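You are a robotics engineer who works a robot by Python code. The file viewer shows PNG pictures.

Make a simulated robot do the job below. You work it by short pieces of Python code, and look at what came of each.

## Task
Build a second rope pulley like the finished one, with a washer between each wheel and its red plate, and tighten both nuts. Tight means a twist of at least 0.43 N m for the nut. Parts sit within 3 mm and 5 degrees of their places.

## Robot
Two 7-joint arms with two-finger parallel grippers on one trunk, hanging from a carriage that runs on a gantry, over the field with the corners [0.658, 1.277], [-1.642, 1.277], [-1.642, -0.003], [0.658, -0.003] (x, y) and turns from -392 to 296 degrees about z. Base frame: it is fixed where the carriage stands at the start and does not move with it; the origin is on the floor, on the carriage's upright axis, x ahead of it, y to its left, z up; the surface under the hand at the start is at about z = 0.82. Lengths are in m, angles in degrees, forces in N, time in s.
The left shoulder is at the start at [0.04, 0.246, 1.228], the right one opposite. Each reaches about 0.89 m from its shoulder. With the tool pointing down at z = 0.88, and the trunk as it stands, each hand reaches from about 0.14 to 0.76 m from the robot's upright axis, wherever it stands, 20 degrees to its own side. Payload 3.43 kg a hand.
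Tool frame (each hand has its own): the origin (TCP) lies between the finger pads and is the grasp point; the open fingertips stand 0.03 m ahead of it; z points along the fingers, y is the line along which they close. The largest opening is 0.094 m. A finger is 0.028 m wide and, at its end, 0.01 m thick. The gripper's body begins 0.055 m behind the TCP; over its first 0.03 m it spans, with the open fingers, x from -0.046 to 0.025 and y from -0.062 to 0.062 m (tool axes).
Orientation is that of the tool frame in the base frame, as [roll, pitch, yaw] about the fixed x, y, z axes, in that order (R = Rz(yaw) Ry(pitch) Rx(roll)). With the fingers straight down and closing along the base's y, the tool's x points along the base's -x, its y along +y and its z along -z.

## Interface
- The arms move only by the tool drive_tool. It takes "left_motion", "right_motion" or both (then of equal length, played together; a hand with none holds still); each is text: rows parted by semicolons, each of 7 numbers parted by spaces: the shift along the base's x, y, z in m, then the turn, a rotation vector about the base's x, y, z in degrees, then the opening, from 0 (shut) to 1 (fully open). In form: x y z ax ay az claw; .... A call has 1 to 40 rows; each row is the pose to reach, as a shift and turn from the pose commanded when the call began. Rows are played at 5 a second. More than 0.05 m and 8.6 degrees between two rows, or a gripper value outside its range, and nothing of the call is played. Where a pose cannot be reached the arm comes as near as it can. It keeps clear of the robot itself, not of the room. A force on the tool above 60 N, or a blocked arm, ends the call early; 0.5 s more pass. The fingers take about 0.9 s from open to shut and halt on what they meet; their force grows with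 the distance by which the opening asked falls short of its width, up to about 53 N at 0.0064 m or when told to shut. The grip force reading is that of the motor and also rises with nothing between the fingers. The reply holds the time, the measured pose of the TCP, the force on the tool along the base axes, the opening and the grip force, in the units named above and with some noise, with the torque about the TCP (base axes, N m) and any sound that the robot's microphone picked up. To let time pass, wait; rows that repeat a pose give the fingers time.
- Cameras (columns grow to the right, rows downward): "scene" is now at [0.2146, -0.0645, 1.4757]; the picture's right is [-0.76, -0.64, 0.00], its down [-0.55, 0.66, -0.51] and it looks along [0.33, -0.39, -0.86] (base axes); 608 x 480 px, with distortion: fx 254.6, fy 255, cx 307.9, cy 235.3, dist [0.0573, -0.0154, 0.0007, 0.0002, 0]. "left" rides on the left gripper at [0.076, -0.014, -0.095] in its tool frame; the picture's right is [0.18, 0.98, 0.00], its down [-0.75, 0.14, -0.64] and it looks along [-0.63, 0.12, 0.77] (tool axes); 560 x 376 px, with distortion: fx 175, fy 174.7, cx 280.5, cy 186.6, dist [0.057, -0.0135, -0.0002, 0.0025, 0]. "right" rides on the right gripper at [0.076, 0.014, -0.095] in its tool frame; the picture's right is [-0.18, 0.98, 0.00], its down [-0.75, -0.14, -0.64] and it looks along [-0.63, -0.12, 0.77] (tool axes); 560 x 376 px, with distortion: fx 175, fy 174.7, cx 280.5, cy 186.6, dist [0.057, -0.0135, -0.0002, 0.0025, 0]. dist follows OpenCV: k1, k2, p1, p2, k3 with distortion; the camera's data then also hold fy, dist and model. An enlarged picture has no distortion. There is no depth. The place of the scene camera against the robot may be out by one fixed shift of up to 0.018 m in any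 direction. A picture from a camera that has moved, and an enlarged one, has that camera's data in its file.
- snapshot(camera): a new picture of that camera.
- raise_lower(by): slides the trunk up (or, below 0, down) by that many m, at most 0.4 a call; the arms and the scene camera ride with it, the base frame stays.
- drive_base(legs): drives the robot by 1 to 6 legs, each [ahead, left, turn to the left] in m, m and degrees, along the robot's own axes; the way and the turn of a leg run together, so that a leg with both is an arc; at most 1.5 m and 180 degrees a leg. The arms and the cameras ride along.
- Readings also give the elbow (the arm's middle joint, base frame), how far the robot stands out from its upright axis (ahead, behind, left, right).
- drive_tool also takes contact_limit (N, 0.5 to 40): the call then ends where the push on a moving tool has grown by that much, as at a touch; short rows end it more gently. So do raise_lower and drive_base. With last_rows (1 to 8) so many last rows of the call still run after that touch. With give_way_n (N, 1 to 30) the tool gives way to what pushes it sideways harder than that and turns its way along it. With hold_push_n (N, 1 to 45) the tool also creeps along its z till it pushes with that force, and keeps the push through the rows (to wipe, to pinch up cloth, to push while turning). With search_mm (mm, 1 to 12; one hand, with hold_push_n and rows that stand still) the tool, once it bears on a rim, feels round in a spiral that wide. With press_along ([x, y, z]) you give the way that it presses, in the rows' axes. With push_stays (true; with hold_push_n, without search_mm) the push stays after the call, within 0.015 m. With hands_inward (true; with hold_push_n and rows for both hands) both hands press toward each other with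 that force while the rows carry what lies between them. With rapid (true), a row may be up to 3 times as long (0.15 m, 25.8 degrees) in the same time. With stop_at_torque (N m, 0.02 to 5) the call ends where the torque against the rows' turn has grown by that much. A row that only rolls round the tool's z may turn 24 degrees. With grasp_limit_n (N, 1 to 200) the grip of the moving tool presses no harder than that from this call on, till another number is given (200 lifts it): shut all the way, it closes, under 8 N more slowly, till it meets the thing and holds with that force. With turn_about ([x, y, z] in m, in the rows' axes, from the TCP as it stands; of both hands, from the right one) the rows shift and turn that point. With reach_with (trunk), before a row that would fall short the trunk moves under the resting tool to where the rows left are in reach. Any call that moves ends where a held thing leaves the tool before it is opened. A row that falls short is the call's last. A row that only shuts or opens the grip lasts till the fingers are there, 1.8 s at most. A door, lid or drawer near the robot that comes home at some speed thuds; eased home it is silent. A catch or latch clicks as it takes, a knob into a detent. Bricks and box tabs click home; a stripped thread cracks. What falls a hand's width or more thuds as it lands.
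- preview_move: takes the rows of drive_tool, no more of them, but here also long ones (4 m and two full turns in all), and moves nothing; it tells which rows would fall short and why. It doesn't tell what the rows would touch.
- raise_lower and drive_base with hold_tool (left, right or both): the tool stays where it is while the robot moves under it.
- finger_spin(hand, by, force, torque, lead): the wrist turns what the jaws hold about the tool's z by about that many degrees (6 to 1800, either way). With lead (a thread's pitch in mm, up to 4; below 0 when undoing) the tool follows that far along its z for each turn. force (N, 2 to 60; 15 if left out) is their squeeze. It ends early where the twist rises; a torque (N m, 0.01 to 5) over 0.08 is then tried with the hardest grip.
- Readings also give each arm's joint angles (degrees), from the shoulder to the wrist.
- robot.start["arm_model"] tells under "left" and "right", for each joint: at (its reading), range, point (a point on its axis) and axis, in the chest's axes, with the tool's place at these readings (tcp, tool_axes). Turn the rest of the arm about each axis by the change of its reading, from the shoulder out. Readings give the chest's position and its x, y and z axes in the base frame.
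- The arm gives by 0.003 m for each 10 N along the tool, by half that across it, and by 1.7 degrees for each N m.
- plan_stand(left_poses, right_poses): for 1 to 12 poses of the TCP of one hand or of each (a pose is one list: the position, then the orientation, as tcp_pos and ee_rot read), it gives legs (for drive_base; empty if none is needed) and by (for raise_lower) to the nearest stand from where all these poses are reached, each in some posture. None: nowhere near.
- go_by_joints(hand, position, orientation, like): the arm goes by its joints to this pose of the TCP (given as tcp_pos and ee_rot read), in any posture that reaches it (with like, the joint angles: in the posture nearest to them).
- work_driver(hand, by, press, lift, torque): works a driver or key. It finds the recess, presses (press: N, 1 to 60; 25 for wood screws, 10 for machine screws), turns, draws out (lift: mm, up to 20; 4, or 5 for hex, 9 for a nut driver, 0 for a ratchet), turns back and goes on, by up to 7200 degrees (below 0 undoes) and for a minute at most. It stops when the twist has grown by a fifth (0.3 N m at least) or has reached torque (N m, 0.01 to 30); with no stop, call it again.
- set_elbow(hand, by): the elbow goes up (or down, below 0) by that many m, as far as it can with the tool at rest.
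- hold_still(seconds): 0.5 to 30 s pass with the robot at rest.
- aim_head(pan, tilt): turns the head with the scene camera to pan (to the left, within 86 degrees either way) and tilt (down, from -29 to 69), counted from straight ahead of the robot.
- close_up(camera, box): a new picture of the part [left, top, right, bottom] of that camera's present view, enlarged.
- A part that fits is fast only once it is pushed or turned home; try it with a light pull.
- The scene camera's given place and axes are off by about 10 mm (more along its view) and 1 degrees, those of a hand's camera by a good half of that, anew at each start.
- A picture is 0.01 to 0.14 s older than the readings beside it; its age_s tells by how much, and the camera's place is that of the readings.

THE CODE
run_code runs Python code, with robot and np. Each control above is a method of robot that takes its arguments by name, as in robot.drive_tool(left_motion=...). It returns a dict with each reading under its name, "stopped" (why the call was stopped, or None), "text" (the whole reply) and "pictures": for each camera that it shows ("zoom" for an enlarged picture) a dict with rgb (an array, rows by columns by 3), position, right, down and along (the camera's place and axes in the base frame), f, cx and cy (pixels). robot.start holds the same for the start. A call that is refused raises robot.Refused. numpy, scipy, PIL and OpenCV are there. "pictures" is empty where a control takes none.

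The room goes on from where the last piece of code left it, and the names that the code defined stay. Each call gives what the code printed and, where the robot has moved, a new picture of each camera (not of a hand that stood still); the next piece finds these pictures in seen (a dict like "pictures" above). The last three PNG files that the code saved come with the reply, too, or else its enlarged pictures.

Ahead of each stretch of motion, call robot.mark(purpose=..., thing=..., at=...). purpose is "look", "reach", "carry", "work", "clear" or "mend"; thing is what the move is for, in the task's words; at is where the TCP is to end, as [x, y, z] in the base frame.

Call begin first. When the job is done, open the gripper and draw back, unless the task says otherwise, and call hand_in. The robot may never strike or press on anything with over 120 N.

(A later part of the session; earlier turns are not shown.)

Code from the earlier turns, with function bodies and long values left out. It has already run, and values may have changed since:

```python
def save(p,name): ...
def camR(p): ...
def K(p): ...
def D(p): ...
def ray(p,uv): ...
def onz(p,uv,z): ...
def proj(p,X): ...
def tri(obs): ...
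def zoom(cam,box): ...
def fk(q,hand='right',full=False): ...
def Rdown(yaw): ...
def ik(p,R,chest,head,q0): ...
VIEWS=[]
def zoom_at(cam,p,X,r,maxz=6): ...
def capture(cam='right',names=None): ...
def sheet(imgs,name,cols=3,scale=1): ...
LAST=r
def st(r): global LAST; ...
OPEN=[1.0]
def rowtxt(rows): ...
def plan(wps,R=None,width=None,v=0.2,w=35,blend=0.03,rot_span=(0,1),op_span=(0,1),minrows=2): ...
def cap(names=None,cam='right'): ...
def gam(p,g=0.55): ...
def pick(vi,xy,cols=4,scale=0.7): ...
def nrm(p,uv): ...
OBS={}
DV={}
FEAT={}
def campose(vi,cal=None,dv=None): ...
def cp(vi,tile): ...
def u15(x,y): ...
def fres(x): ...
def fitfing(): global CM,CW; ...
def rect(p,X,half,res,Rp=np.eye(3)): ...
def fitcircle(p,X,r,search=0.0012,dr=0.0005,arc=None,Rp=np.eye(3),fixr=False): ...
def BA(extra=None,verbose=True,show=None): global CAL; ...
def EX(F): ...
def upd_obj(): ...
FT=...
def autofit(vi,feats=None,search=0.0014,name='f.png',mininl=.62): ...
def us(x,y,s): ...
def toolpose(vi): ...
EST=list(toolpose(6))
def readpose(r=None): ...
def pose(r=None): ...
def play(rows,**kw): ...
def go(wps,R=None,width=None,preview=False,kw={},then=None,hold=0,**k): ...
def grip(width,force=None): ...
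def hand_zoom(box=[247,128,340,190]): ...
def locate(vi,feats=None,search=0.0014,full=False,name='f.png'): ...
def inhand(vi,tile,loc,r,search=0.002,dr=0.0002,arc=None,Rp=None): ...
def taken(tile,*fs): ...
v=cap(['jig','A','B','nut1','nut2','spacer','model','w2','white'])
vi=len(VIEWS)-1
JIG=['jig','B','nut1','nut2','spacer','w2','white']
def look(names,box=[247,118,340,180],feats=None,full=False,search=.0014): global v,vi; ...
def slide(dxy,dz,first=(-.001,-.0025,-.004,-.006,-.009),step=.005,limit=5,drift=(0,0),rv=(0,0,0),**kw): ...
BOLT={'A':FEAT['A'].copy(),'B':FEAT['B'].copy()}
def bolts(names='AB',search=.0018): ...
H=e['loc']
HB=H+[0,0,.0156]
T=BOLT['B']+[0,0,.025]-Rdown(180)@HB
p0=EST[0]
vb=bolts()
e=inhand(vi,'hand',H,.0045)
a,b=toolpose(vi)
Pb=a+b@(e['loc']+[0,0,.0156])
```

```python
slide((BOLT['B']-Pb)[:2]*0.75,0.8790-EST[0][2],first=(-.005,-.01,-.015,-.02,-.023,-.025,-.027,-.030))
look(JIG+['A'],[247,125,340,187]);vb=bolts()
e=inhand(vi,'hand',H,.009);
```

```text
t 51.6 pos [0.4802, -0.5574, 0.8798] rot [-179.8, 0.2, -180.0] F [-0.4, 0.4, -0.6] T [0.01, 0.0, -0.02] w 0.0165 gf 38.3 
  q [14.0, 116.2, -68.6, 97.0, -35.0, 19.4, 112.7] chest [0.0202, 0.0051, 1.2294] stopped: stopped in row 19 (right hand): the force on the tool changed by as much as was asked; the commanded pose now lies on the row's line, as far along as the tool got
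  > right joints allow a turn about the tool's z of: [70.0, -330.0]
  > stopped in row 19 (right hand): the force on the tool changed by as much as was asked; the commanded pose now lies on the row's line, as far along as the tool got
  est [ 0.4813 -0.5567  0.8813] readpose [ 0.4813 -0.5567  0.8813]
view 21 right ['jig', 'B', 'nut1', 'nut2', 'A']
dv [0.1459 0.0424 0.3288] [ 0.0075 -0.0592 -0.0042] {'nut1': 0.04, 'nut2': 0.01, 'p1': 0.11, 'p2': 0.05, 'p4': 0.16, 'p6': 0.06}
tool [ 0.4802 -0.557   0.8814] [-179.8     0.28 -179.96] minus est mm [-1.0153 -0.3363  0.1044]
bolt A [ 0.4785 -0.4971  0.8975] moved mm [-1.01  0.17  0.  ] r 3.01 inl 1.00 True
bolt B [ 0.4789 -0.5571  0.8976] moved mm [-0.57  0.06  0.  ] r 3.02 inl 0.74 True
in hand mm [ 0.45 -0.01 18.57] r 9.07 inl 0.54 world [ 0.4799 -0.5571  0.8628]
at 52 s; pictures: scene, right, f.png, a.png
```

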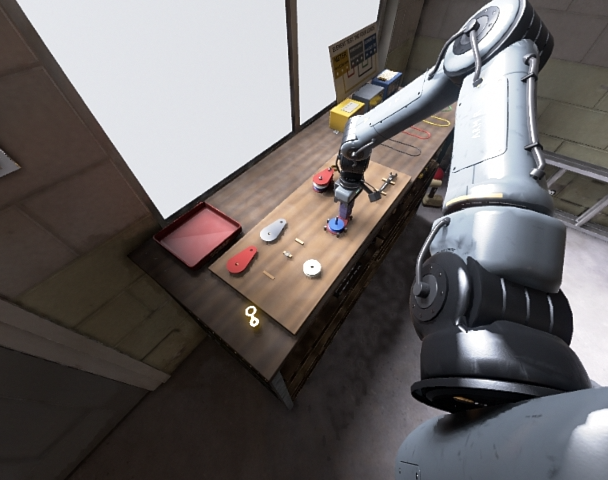

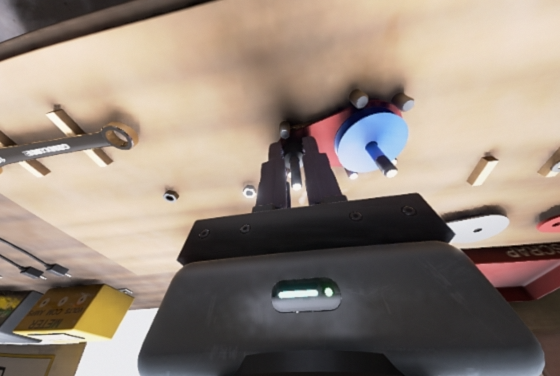

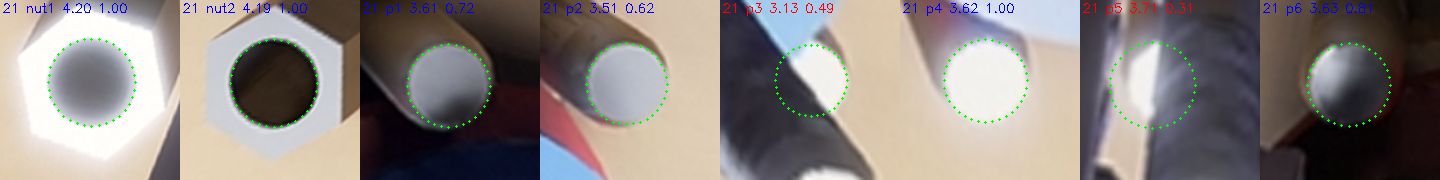

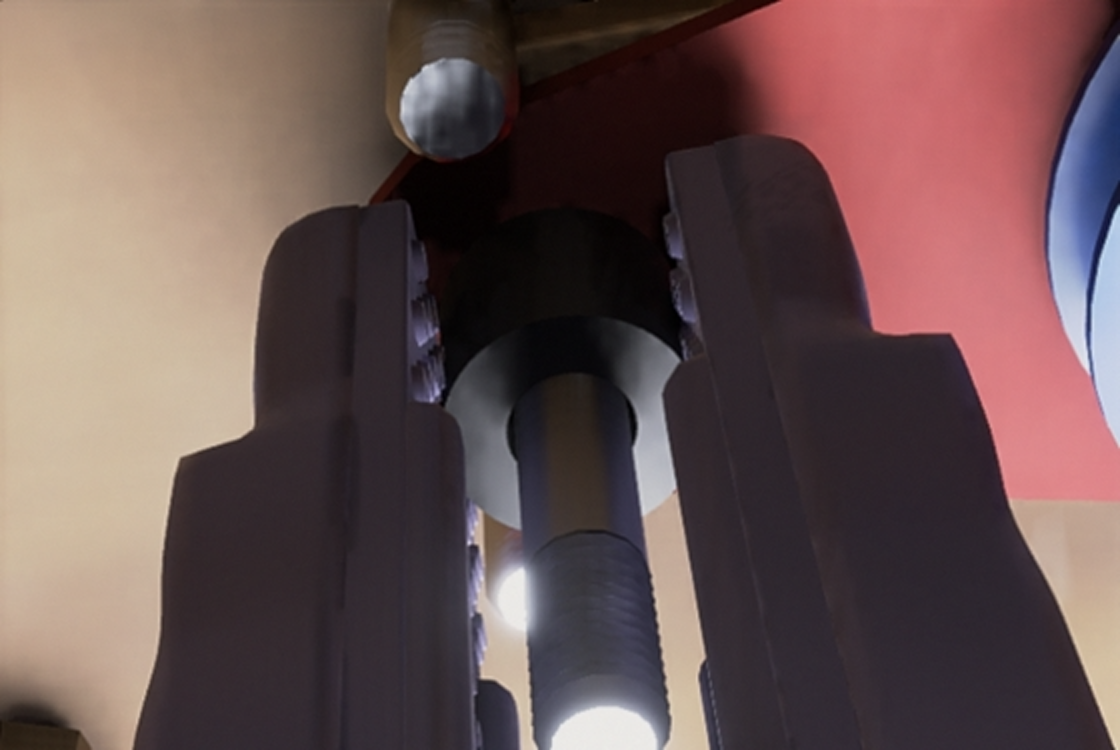

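```python
p0=EST[0].copy()
robot.mark(purpose='clear',thing='spacer',at=list(p0+[0,0,.065]))
grip(0.026)
T=np.r_[FEAT['midA'][0],FEAT['midA'][1]-.002,0.905]
robot.mark(purpose='reach',thing='steel middle plate',at=[T[0],T[1],0.872])
args=([p0+[0,0,.08],np.r_[T[:2],0.955],T],Rdown(270),0.076);kk=dict(rot_span=(.17,.88),op_span=(.2,.6),v=0.2,w=42,blend=.025,hold=1)
go(*args,preview=True,**kk)
go(*args,**kk)
look(['mid','red','w2','white'],[205,55,395,183],full=True,search=.002)
```

```text
t 52.5 pos [0.4802, -0.5574, 0.8798] rot [-179.8, 0.2, -180.0] F [-0.4, 1.1, 1.3] T [-0.01, 0.01, -0.01] w 0.0267 gf 0.1 
  q [14.0, 116.2, -68.6, 97.0, -35.0, 19.4, 112.7] chest [0.0202, 0.0051, 1.2295] stopped: None
  > right_mean force: [-0.07, -0.33, 0.17]
  > right joints allow a turn about the tool's z of: [70.0, -330.0]
  est [ 0.4802 -0.557   0.8814] readpose [ 0.4813 -0.5567  0.8813]
21 every row is in reach
t 57.0 pos [0.6333, -0.3493, 0.9044] rot [-180.0, -0.3, -90.1] F [-0.4, 0.4, 0.3] T [-0.02, -0.01, 0.01] w 0.0765 gf 0.0 
  q [-39.3, 128.0, -9.3, 94.6, -33.6, 24.5, 54.1] chest [0.0199, 0.0049, 1.2282] stopped: None
  > right joints allow a turn about the tool's z of: [130.0, -240.0]
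  est [ 0.6347 -0.3491  0.905 ] readpose [ 0.634  -0.349   0.9048]
view 22 right ['mid', 'red', 'w2', 'white']
cost 43.1 n 166 CAL [-11.0078   5.8743 -11.1979] [-0.7849 -0.1584  0.0297] sd [0.0887 0.284  0.6937] [0.0726 0.0433 0.0434] cam in tool [ 0.0807  0.0037 -0.1074]
22 [-0.21 -0.39  1.24] [0.02 0.04 0.08] {'white': 0.04, 'w2': 0.01, 'midA': 0.21, 'midB': 0.06, 'redB': 0.01}
white [ 0.4514 -0.3265  0.8524] | w1 [ 0.5395 -0.3824  0.8481] | w2 [ 0.5394 -0.3223  0.8481] | midB [ 0.6345 -0.4073  0.8484] | midA [ 0.6344 -0.3473  0.8484] | redA [ 0.6342 -0.2073  0.8496] | eyeR [ 0.5107 -0.1336  0.8301] | eyeH [ 0.4806 -0.1176  0.8373] | A [ 0.4795 -0.4973  0.8973] | B [ 0.4794 -0.5571  0.8974] | p1 [ 0.4461 -0.5047  0.8545] | p2 [ 0.4552 -0.4732  0.8546] | p3 [ 0.5035 -0.4731  0.8545] | p4 [ 0.5127 -0.5046  0.8545] | p5 [ 0.5    -0.5618  0.8545] | p6 [ 0.4588 -0.5618  0.8545] | spacer [ 0.4126 -0.6242  0.8542] | nut1 [ 0.5246 -0.6131  0.8449] | nut2 [ 0.5156 -0.7042  0.8449] | mA [ 0.6297 -0.6275  0.8967] | mB [ 0.6298 -0.6877  0.8966] | blue [ 0.4493 -0.2224  0.8525] | redB [ 0.6342 -0.2673  0.8496] | 
tool [ 0.6332 -0.3484  0.905 ] [180.    -0.15 -89.94] minus est mm [-1.4876  0.7166 -0.0458]
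at 57 s; pictures: scene, right, f.png, a.png
```

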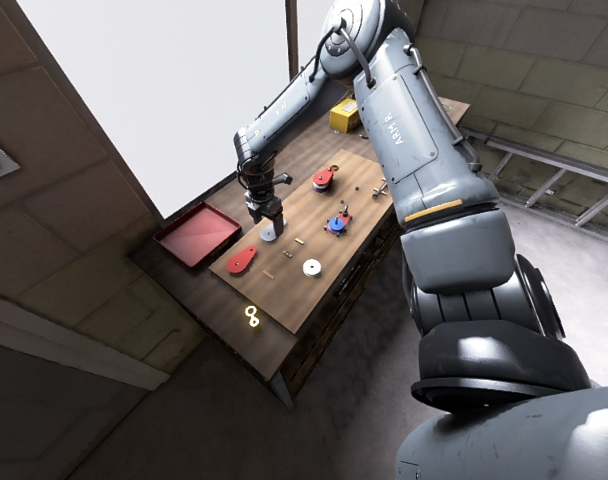

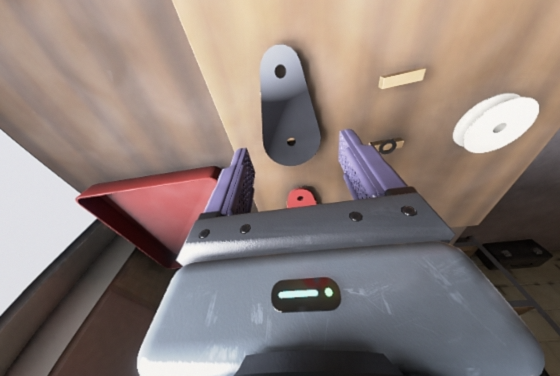

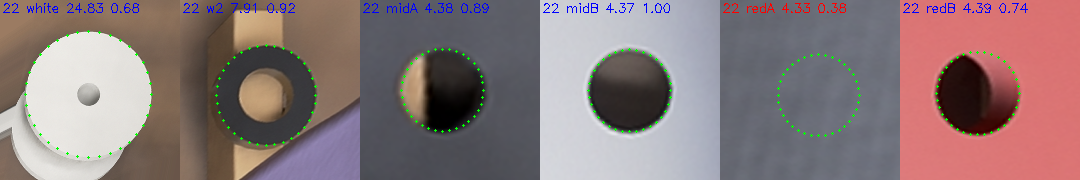

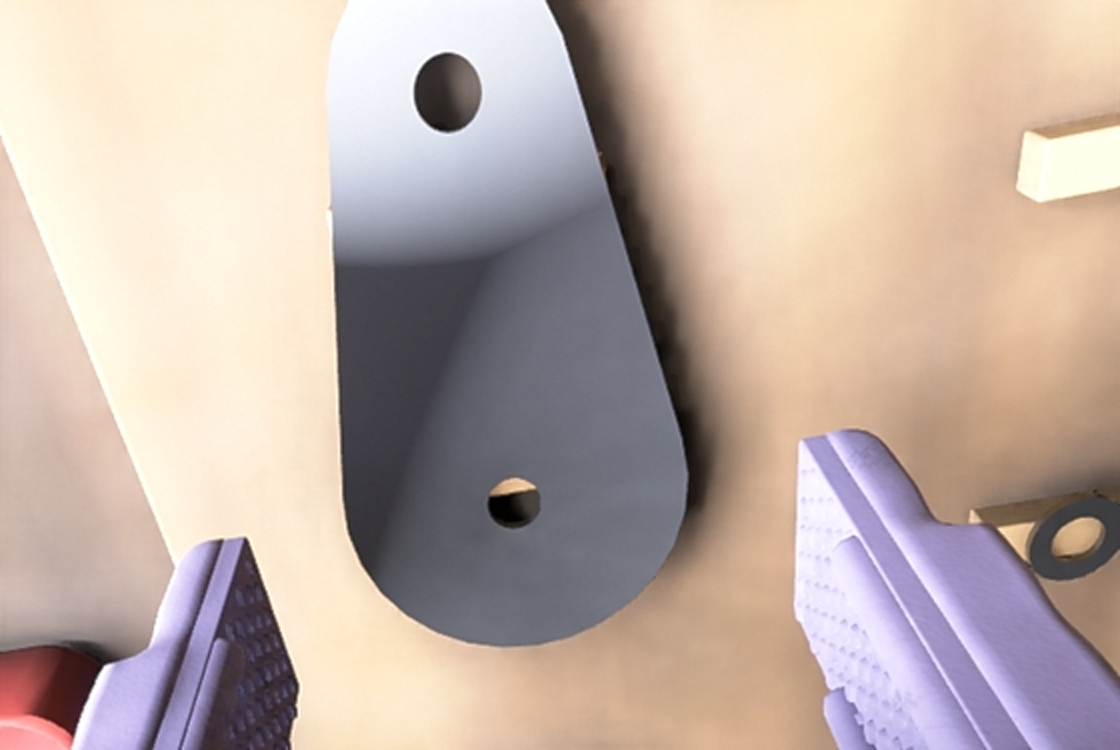

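```python
T=np.r_[FEAT['midA'][0]-.0003,FEAT['midA'][1]-.002,0.8718]
go([T],Rdown(270),0.068,v=0.06,then=0,kw=dict(grasp_limit_n=200))
taken('mid','midA','midB')
def platelook(names,locs,full=False,search=.002):
    look(names,[205,65,395,193],search=search,full=full)
    a,b=toolpose(vi);p=dict(v['full']);p['position'],R=campose(vi);p['right'],p['down'],p['along']=R.T;es=[]
    for k,l in enumerate(locs):
        l=b.T@(FEAT[l]-a) if isinstance(l,str) else l
        v['z']['h%d'%k]=zoom_at('right',p,a+b@l,.008);es.append(inhand(vi,'h%d'%k,l,.0044,.003))
    print('hole distance',np.linalg.norm(es[0]['C']-es[1]['C'])*1000,'angle in hand',np.degrees(np.arctan2(*(es[1]['loc']-es[0]['loc'])[[1,0]])))
    sheet([x['vis'] for x in es],'b.png',4);return es
es0=platelook(['red','w2','white'],['midA','midB'])
robot.mark(purpose='carry',thing='steel middle plate',at=[FEAT['A'][0],FEAT['A'][1]-.002,0.888])
go([EST[0]+[0,0,.02]],v=0.04,hold=1)
es=platelook(['red','w2','white'],[x['loc'] for x in es0])
```

```text
t 59.0 pos [0.6344, -0.3513, 0.8695] rot [179.9, -0.3, -90.1] F [-0.5, -0.2, 0.0] T [-0.01, 0.02, 0.0] w 0.0567 gf 53.2 
  q [-46.2, 126.6, -6.0, 91.9, -31.4, 22.8, 54.2] chest [0.0199, 0.0049, 1.2282] stopped: None
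  > right_mean force: [0.03, 0.3, 0.07]
  > right joints allow a turn about the tool's z of: [130.0, -240.0]
  est [ 0.6341 -0.3493  0.8718] readpose [ 0.6351 -0.3504  0.8706]
view 23 right ['red', 'w2', 'white']
dv [-0.4697  0.7404  0.943 ] [ 0.0713  0.053  -0.0061] {'w2': 0.04}
tool [ 0.6346 -0.3503  0.8713] [179.82  -0.14 -89.97] minus est mm [ 0.5284 -0.9538 -0.468 ]
in hand mm [-2.9  -0.01 22.93] r 4.53 inl 0.94 world [ 0.6345 -0.3474  0.8484]
in hand mm [57.08  0.15 23.07] r 4.52 inl 1.00 world [ 0.6344 -0.4074  0.8484]
hole distance 59.989220052778485 angle in hand 0.15126315087326941
t 60.2 pos [0.6338, -0.3485, 0.89] rot [179.9, -0.2, -90.1] F [0.5, 0.3, -0.2] T [0.0, 0.02, 0.0] w 0.0567 gf 52.7 
  q [-42.2, 127.1, -7.6, 93.2, -33.2, 23.9, 53.8] chest [0.0199, 0.0049, 1.2282] stopped: None
  > right joints allow a turn about the tool's z of: [130.0, -240.0]
  est [ 0.6346 -0.3503  0.8913] readpose [ 0.635  -0.3492  0.8907]
view 24 right ['red', 'w2', 'white']
dv [-0.0966  0.8486 -0.2376] [0.0375 0.0068 0.0306] {'white': 0.02, 'w2': 0.12, 'redB': 0.06}
tool [ 0.6344 -0.3495  0.8914] [179.93  -0.19 -90.02] minus est mm [-0.1792  0.7921  0.0619]
in hand mm [-2.91 -0.04 22.93] r 4.55 inl 0.89 world [ 0.6344 -0.3466  0.8685]
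in hand mm [57.1   0.14 23.07] r 4.53 inl 0.97 world [ 0.6342 -0.4066  0.8685]
hole distance 60.00918275354935 angle in hand 0.16848727318420234
at 60 s; pictures: scene, right, f.png, a.png, b.png
```

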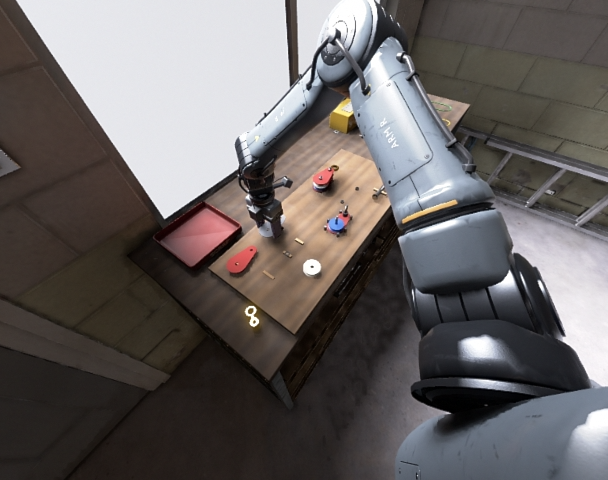

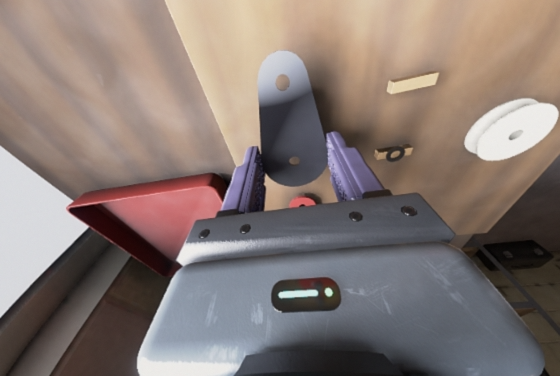

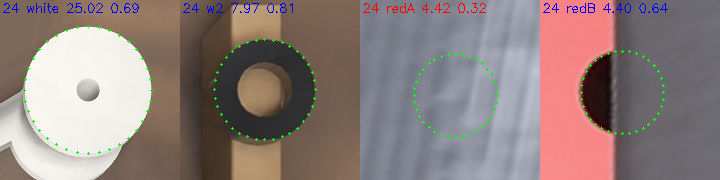

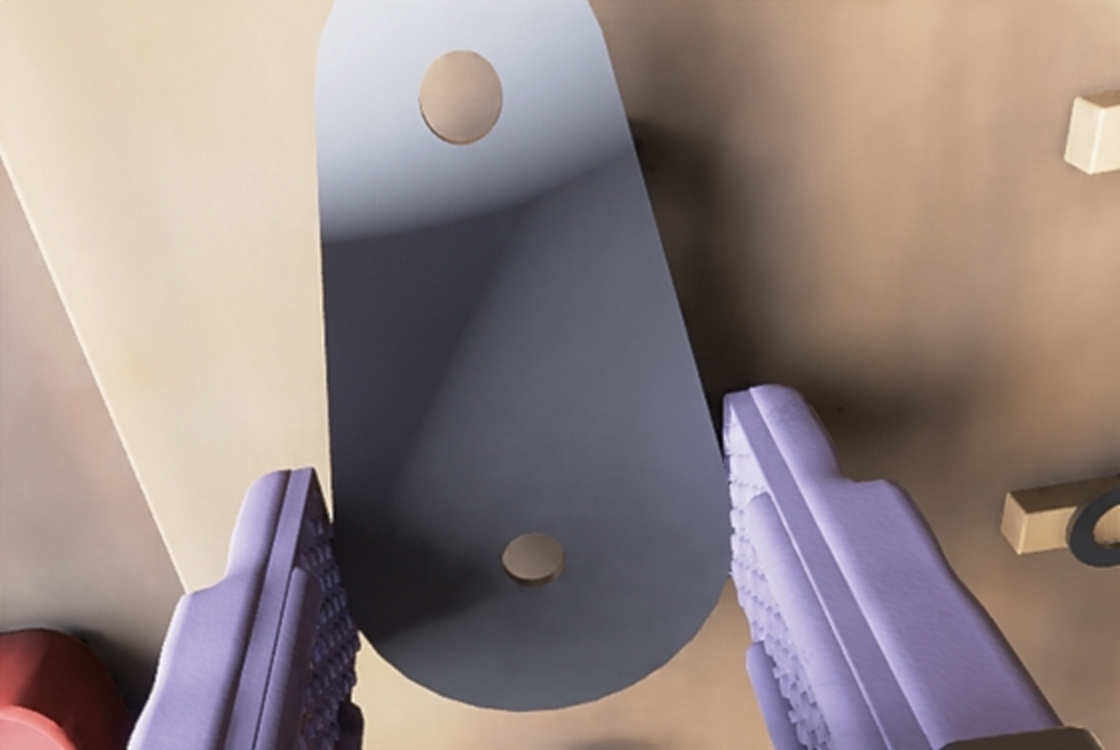

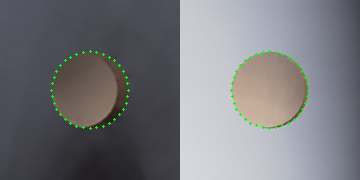

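```python
def plate_target(es,h):
    la,lb=es[0]['loc'],es[1]['loc'];d=BOLT['B']-BOLT['A'];w=Rdown(270)@(lb-la)
    yaw=270+np.degrees(np.arctan2(d[1],d[0])-np.arctan2(w[1],w[0]));R=Rdown(yaw)
    return (BOLT['A']+BOLT['B'])/2+[0,0,h]-R@(la+lb)/2,R,yaw
T,R,yaw=plate_target(es,.006);print(T,yaw)
p0=EST[0]
go([p0+[-.01,-.01,.035],T+[.04,.04,.025],T+[0,0,.025],T],R,v=0.12,hold=1,blend=.025)
es=platelook(JIG+['A','model'],[x['loc'] for x in es]);vb=bolts();sheet(vb+[x['vis'] for x in es],'b.png',4)
print((es[0]['C']-BOLT['A'])*1000,(es[1]['C']-BOLT['B'])*1000)
```

```text
[ 0.4785 -0.5     0.9265] 270.4778698341962
t 63.5 pos [0.4787, -0.5011, 0.9248] rot [180.0, -0.1, -89.5] F [-0.1, -0.7, -0.8] T [-0.03, 0.04, 0.01] w 0.0567 gf 52.9 
  q [-1.3, 128.5, -59.2, 109.7, -24.1, 20.7, 35.6] chest [0.0199, 0.006, 1.2291] stopped: None
  > right joints allow a turn about the tool's z of: [150.0, -230.0]
  est [ 0.4785 -0.5     0.9265] readpose [ 0.4794 -0.4997  0.9256]
view 25 right ['jig', 'B', 'w2', 'white', 'A']
dv [-1.011   0.8058  0.1403] [0.0524 0.0632 0.0274] {'p5': 0.05, 'p6': 0.04}
tool [ 0.4783 -0.4996  0.9255] [-179.97   -0.11  -89.5 ] minus est mm [-0.2708  0.3477 -0.9925]
in hand mm [-2.92 -0.04 22.93] r 4.53 inl 0.88 world [ 0.4783 -0.4968  0.9026]
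in hand mm [57.12  0.12 23.07] r 4.52 inl 0.86 world [ 0.4786 -0.5568  0.9026]
hole distance 60.03915552943473 angle in hand 0.15237827833550213
bolt A [ 0.4785 -0.4975  0.8973] moved mm [-1.01 -0.23  0.  ] r 2.96 inl 0.46 False
bolt B [ 0.4789 -0.5571  0.8974] moved mm [-0.55 -0.02  0.  ] r 2.95 inl 0.93 True
[-0.265   0.3419  5.132 ] [-0.2133  0.2915  5.1832]
at 64 s; pictures: scene, right, f.png, a.png, b.png
```

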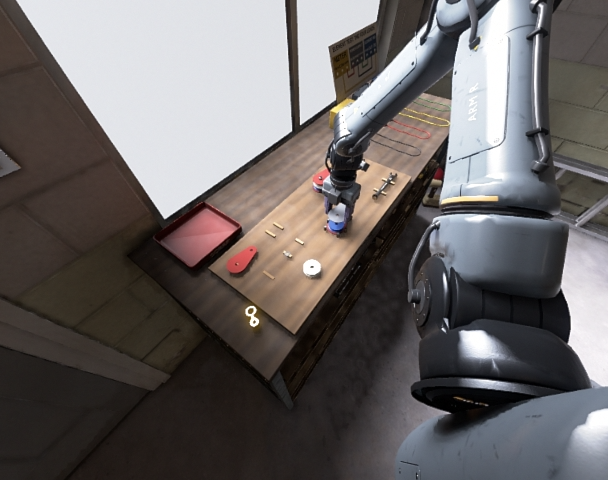

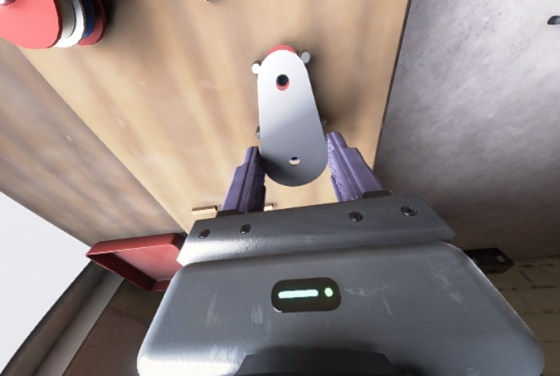

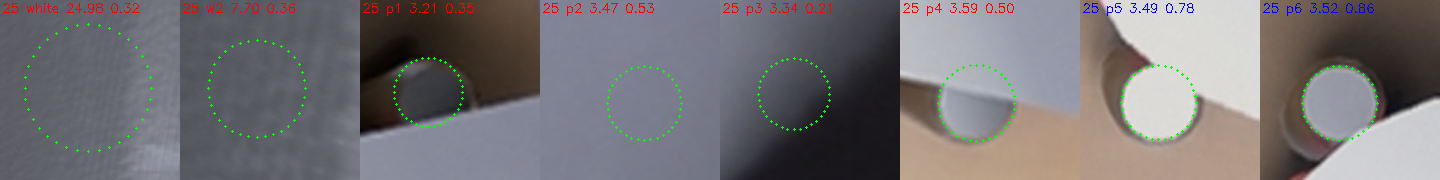

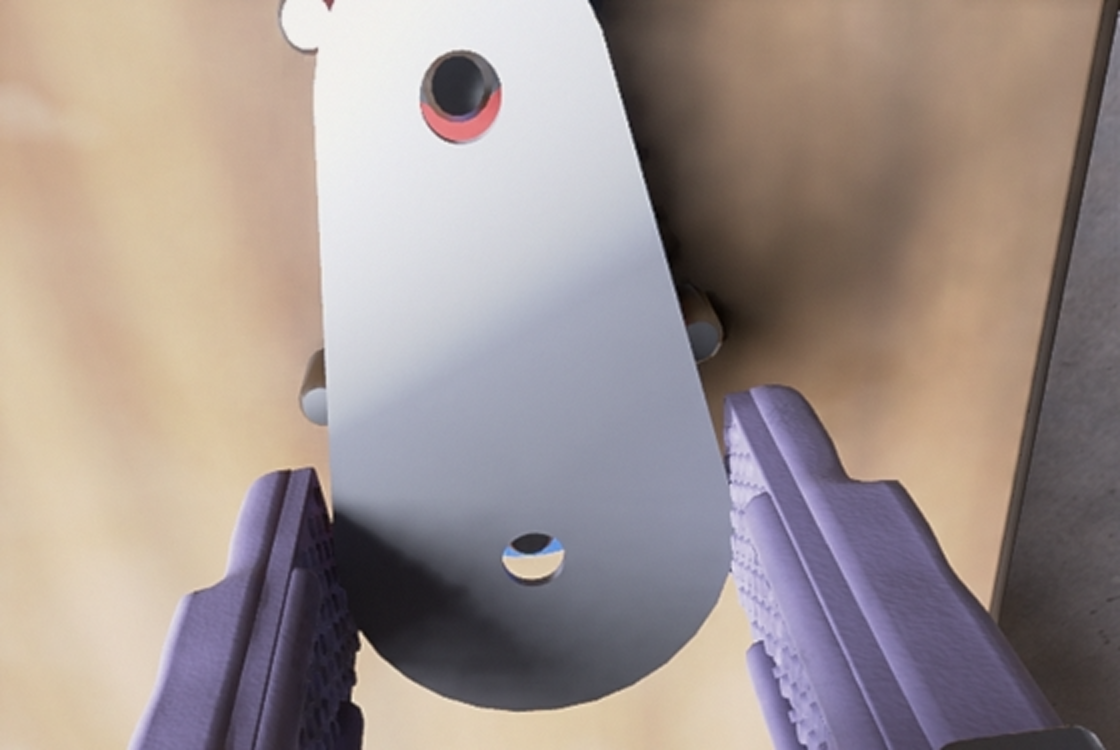

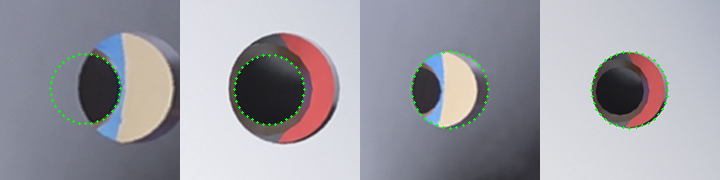

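```python
d=((BOLT['A']-es[0]['C'])+(BOLT['B']-es[1]['C']))[:2]/2
slide(d*.8,0.8862-EST[0][2],limit=4,step=.004)
es=platelook(JIG+['A'],[x['loc'] for x in es]);vb=bolts();sheet(vb+[x['vis'] for x in es],'b.png',4)
z=zoom_at('scene',robot.snapshot(camera='scene')['pictures']['scene'],[0.46,-0.52,0.86],.03);sheet([z],'c.png',1,1.5)
```

```text
t 66.7 pos [0.4789, -0.5011, 0.8874] rot [180.0, -0.2, -89.5] F [1.0, -0.6, 0.2] T [-0.11, 0.03, 0.02] w 0.0567 gf 52.8 
  q [-3.5, 122.9, -58.3, 107.2, -24.1, 17.0, 35.0] chest [0.0199, 0.0059, 1.2291] stopped: None
  > right joints allow a turn about the tool's z of: [150.0, -230.0]
  est [ 0.4784 -0.4999  0.8862] readpose [ 0.4801 -0.5     0.888 ]
view 26 right ['jig', 'B', 'w2', 'white', 'A']
dv [-0.3592 -0.2341 -0.7738] [-0.0169  0.0188  0.0151] {'p5': 0.12, 'p6': 0.09}
tool [ 0.479  -0.4997  0.8883] [180.    -0.18 -89.58] minus est mm [0.52   0.164  2.0902]
in hand mm [-2.91  0.01 22.93] r 4.51 inl 0.61 world [ 0.4789 -0.4969  0.8654]
in hand mm [57.15  0.16 23.07] r 4.48 inl 0.57 world [ 0.4792 -0.557   0.8654]
hole distance 60.0655076304919 angle in hand 0.1413076598006799
bolt A [ 0.4786 -0.4969  0.8973] moved mm [-0.86  0.37  0.  ] r 2.97 inl 0.75 True
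bolt B [ 0.479  -0.557   0.8974] moved mm [-0.45  0.07  0.  ] r 3.00 inl 1.00 True
at 67 s; pictures: scene, right, a.png, b.png, c.png
```

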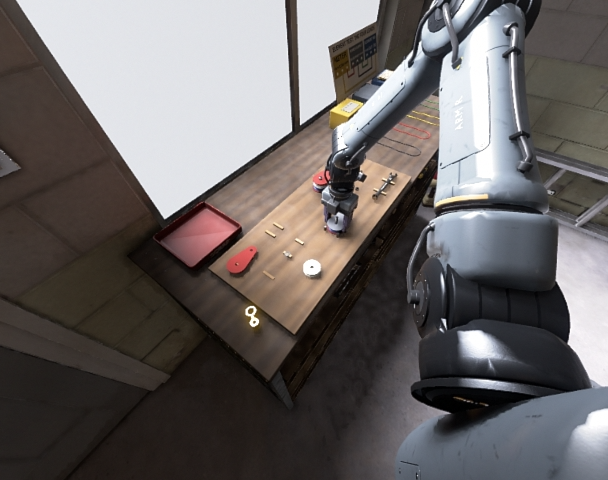

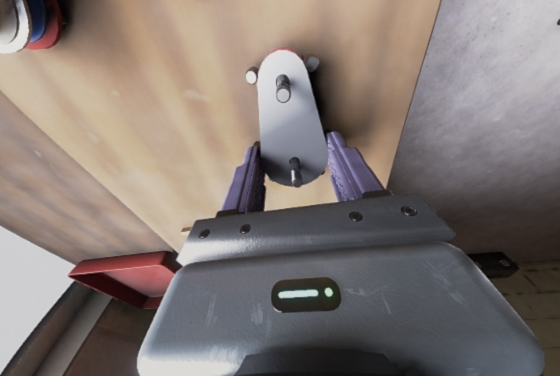

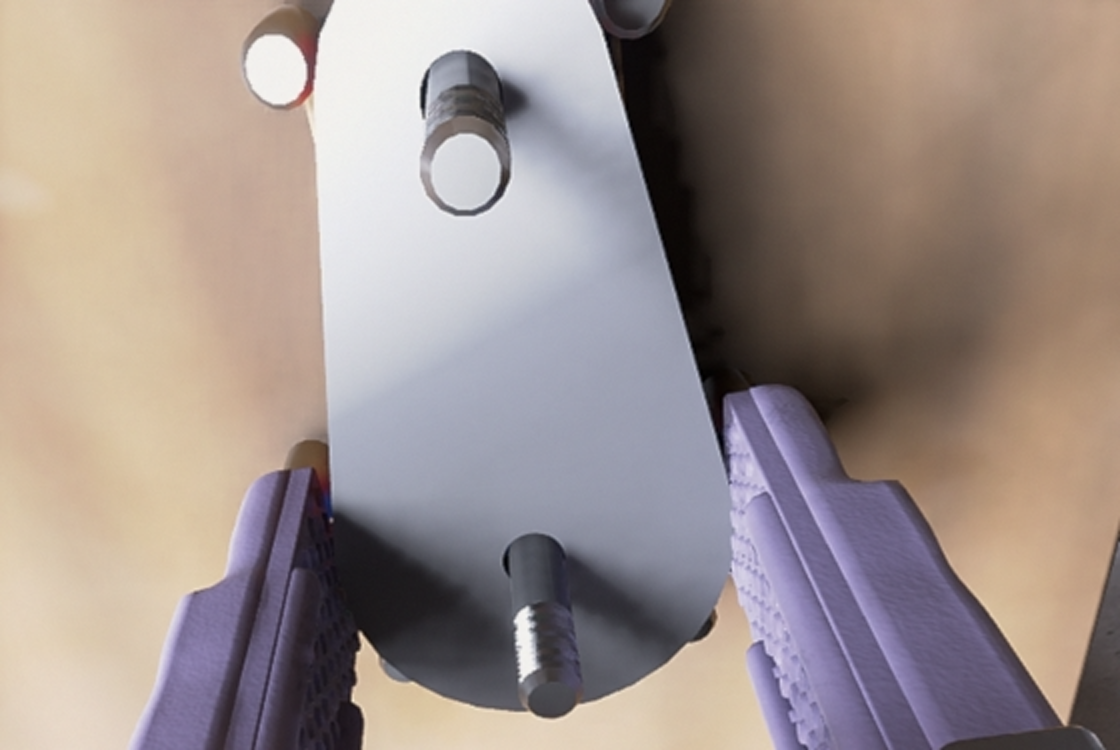

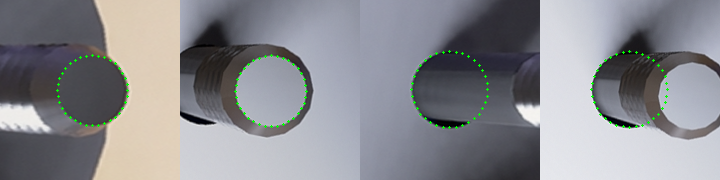

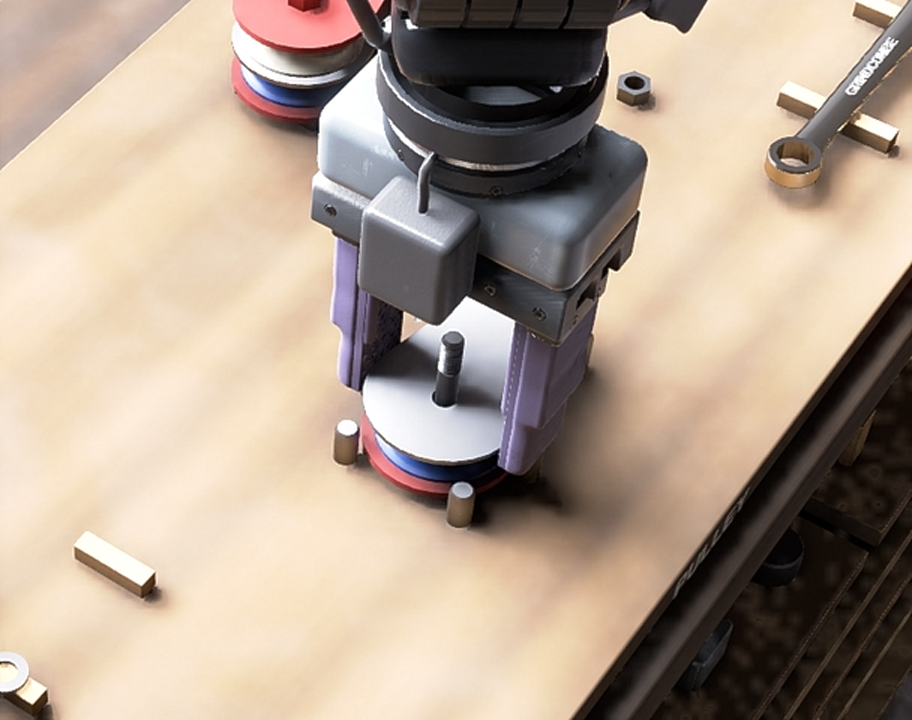

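```python
p0=EST[0].copy()
robot.mark(purpose='clear',thing='steel middle plate',at=list(p0+[0,0,.055]))
grip(0.066)
T=np.r_[FEAT['white'][:2],0.893]
robot.mark(purpose='reach',thing='white wheel',at=[T[0],T[1],0.869])
go([p0+[0,0,.06],np.r_[T[:2],0.94],T],Rdown(235),0.062,rot_span=(.3,.9),op_span=(.4,.7),v=0.18,w=42,blend=.025,hold=1)
look(['white','w2','red','eye'],[215,90,385,204],search=.002)
z=zoom_at('scene',robot.snapshot(camera='scene')['pictures']['scene'],[0.46,-0.52,0.86],.03);sheet([z,v['z']['eye']],'c.png',2,1.3)
```

```text
t 67.7 pos [0.479, -0.5013, 0.8873] rot [179.7, 0.2, -89.6] F [-0.2, 1.0, -0.5] T [-0.02, 0.01, 0.0] w 0.0663 gf 0.0 
  q [-3.5, 122.7, -58.3, 106.8, -24.2, 17.8, 34.9] chest [0.0199, 0.0059, 1.2291] stopped: None
  > right_mean force: [-0.24, -0.09, -0.07]
  > right joints allow a turn about the tool's z of: [150.0, -230.0]
  est [ 0.479  -0.4997  0.8883] readpose [ 0.4799 -0.5     0.8876]
t 70.1 pos [0.4516, -0.3273, 0.8912] rot [-180.0, 0.4, -124.7] F [-0.3, -0.2, -0.2] T [0.0, 0.0, -0.01] w 0.0633 gf 0.0 
  q [-6.5, 120.8, -36.7, 129.7, -37.7, 0.6, 90.9] chest [0.0203, 0.0047, 1.2284] stopped: None
  > right joints allow a turn about the tool's z of: [80.0, -270.0]
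  est [ 0.4514 -0.3265  0.893 ] readpose [ 0.4525 -0.3272  0.8919]
view 27 right ['white', 'w2', 'red', 'eye']
dv [-0.8266  0.9429  0.1449] [0.0531 0.041  0.0363] {'white': 0.04}
tool [ 0.451  -0.3276  0.8929] [ 179.81    0.42 -124.85] minus est mm [-0.3481 -1.1728 -0.1317]
at 70 s; pictures: scene, right, f.png, a.png, c.png
```

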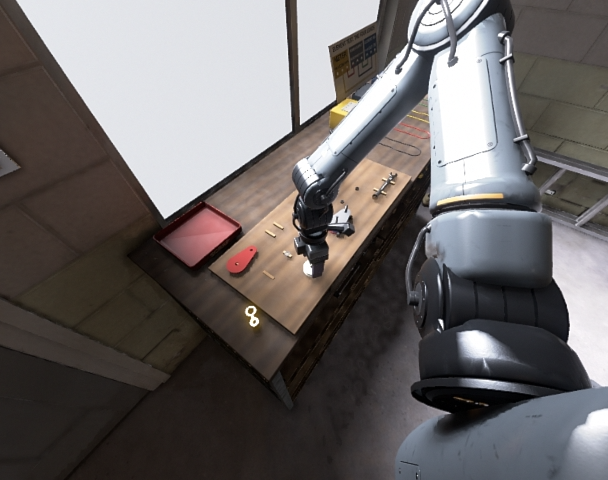

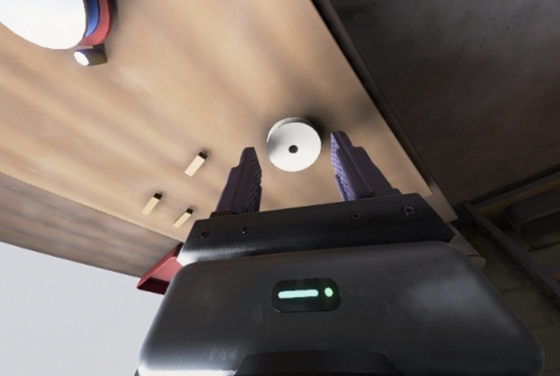

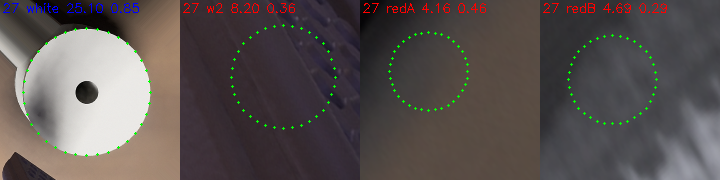

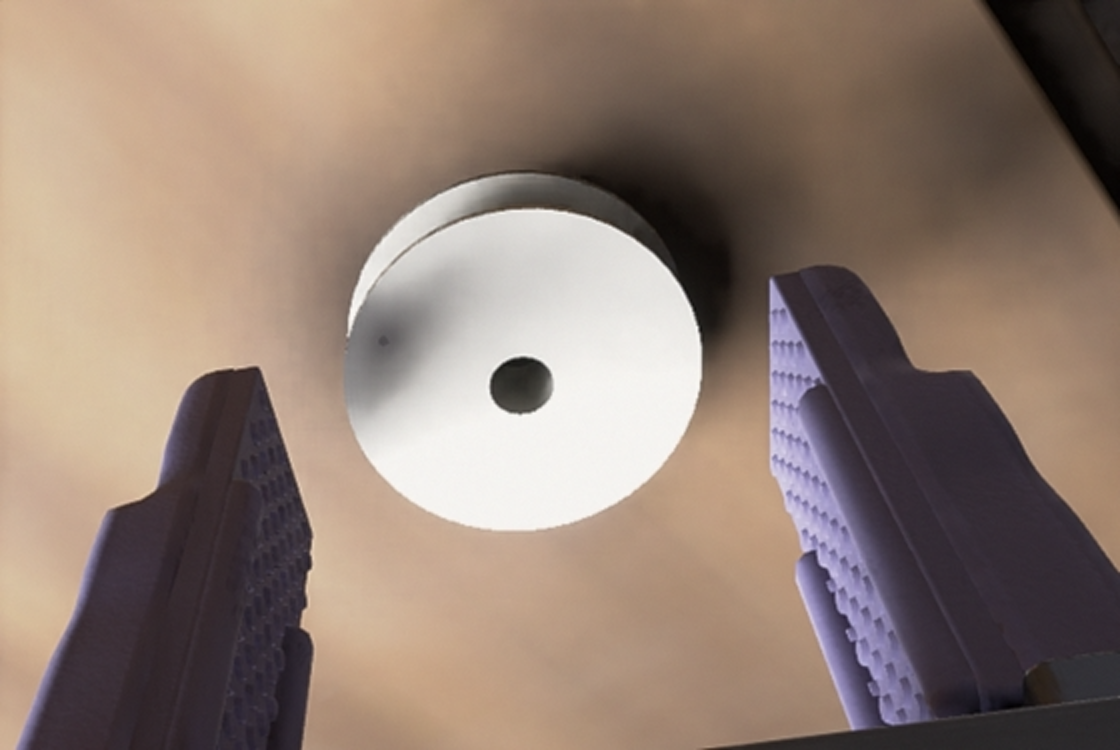

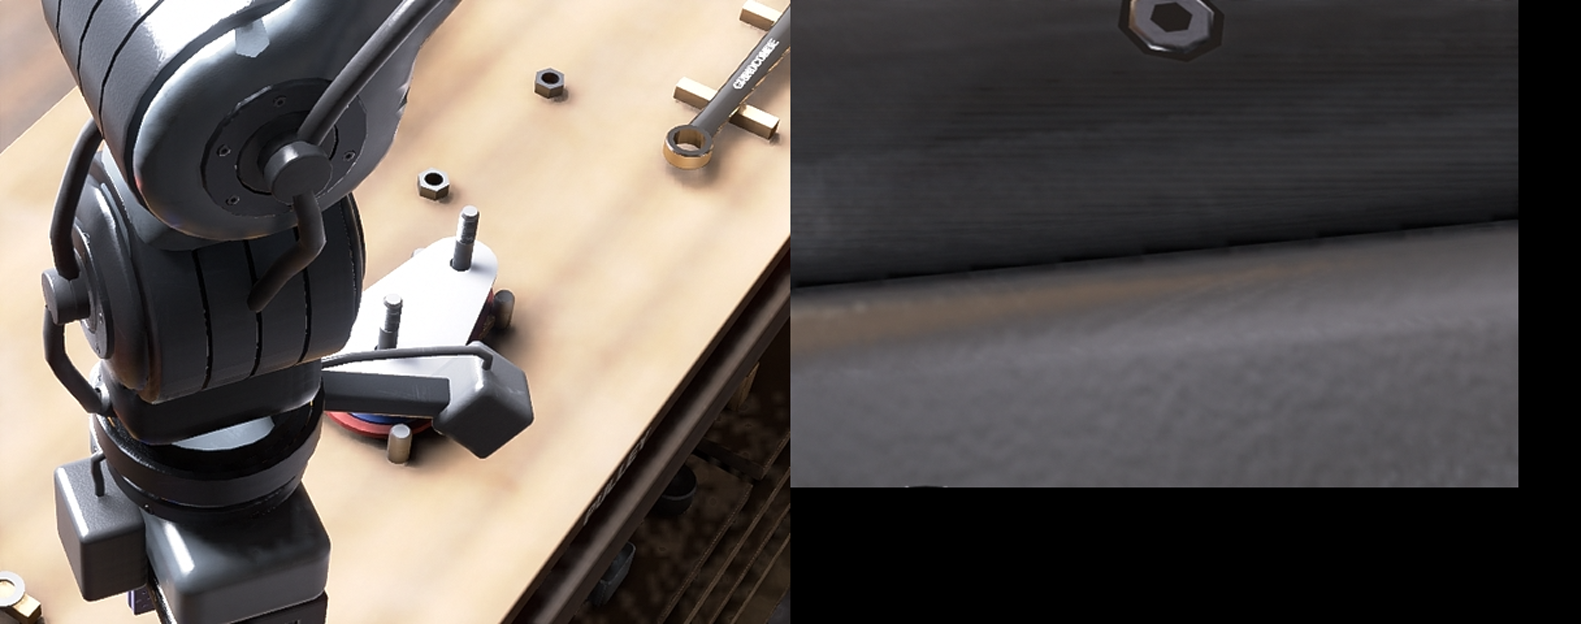

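```python
T=np.r_[FEAT['white'][:2],0.8688]
go([T],Rdown(235),v=0.04,kw=dict(contact_limit=4))
play([[0,0,.0002 if LAST['stopped'] else 0,0,0,0,0]],grasp_limit_n=45)
taken('white','white')
v=cap(['w2']);vi=len(VIEWS)-1;v['z']['hand']=hand_zoom([230,112,360,199]);DV[vi]=DV[vi-1].copy()
a,b=toolpose(vi);print(a);EST[:]=[a,b]
e=inhand(vi,'hand',b.T@(FEAT['white']-a),.00447);H=e['loc'];e1=inhand(vi,'hand',H,.025)
assert .046<LAST['right_gripper_width']<.05
HB=H+[0,0,.014];RW=Rdown(200)
T=BOLT['A']+[0,0,.004]-RW@HB
robot.mark(purpose='carry',thing='white wheel',at=[BOLT['A'][0],BOLT['A'][1],0.895])
p0=EST[0]
go([p0+[0,0,.055],T+[-.005,.07,.02],T+[0,0,.02],T],RW,v=0.1,hold=1,rot_span=(.2,.85),blend=.03)
if not LAST['stopped']:
    look(JIG+['model'],[230,112,360,199],search=.002);vb=bolts('B')
    e=inhand(vi,'hand',H,.00447);a,b=toolpose(vi);Pb=a+b@(e['loc']+[0,0,.014]);print((Pb-BOLT['A'])*1000)
```

```text
t 72.0 pos [0.4521, -0.3268, 0.868] rot [-179.9, -0.2, -124.6] F [-0.3, 0.0, 0.8] T [0.03, 0.03, 0.0] w 0.0633 gf 0.0 
  q [-10.2, 116.4, -34.1, 127.7, -39.4, -2.8, 90.2] chest [0.0204, 0.0046, 1.2284] stopped: stopped in row 4 (right hand): the force on the tool changed by as much as was asked; the commanded pose now lies on the row's line, as far along as the tool got
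  > right joints allow a turn about the tool's z of: [80.0, -270.0]
  > stopped in row 4 (right hand): the force on the tool changed by as much as was asked; the commanded pose now lies on the row's line, as far along as the tool got
  est [ 0.4531 -0.3263  0.8685] readpose [ 0.4531 -0.3263  0.8685]
t 73.2 pos [0.4522, -0.3272, 0.868] rot [-179.9, -0.2, -124.6] F [-0.7, -0.5, 0.6] T [-0.02, 0.0, -0.01] w 0.0485 gf 40.8 
  q [-10.2, 116.4, -34.1, 127.7, -39.3, -2.7, 90.2] chest [0.0204, 0.0046, 1.2284] stopped: None
  > right joints allow a turn about the tool's z of: [80.0, -270.0]
  est [ 0.4531 -0.3263  0.8687] readpose [ 0.4531 -0.3262  0.8685]
view 28 right ['w2']
[ 0.4506 -0.3254  0.8686]
in hand mm [ 0.91 -0.03 16.1 ] r 4.46 inl 1.00 world [ 0.4501 -0.3262  0.8524]
in hand mm [ 0.9  0.  16.1] r 24.98 inl 0.82 world [ 0.4501 -0.3261  0.8524]
t 76.7 pos [0.4815, -0.498, 0.9297] rot [-179.9, 0.1, -160.0] F [-0.2, -0.3, -0.3] T [-0.02, 0.02, 0.0] w 0.0485 gf 41.6 
  q [7.9, 125.8, -59.7, 109.6, -33.8, 19.4, 102.7] chest [0.0204, 0.0046, 1.2284] stopped: None
  > right joints allow a turn about the tool's z of: [80.0, -300.0]
  est [ 0.4794 -0.4966  0.9314] readpose [ 0.4822 -0.4975  0.9309]
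view 29 right ['jig', 'B', 'nut1', 'nut2', 'w2', 'model']
dv [1.923  1.3333 1.0383] [ 0.1108 -0.1473  0.0406] {'nut2': 0.04, 'p2': 0.16, 'p6': 0.04}
tool [ 0.481  -0.497   0.9315] [-179.7     0.2  -160.07] minus est mm [ 1.6011 -0.4956  0.1117]
bolt B [ 0.4788 -0.557   0.8974] moved mm [-0.57  0.05  0.  ] r 3.03 inl 0.99 True
in hand mm [ 0.92 -0.02 16.1 ] r 4.48 inl 0.89 world [ 0.4803 -0.4974  0.9154]
[ 1.7339 -0.6097  4.1093]
at 77 s; pictures: scene, right, f.png, a.png
```

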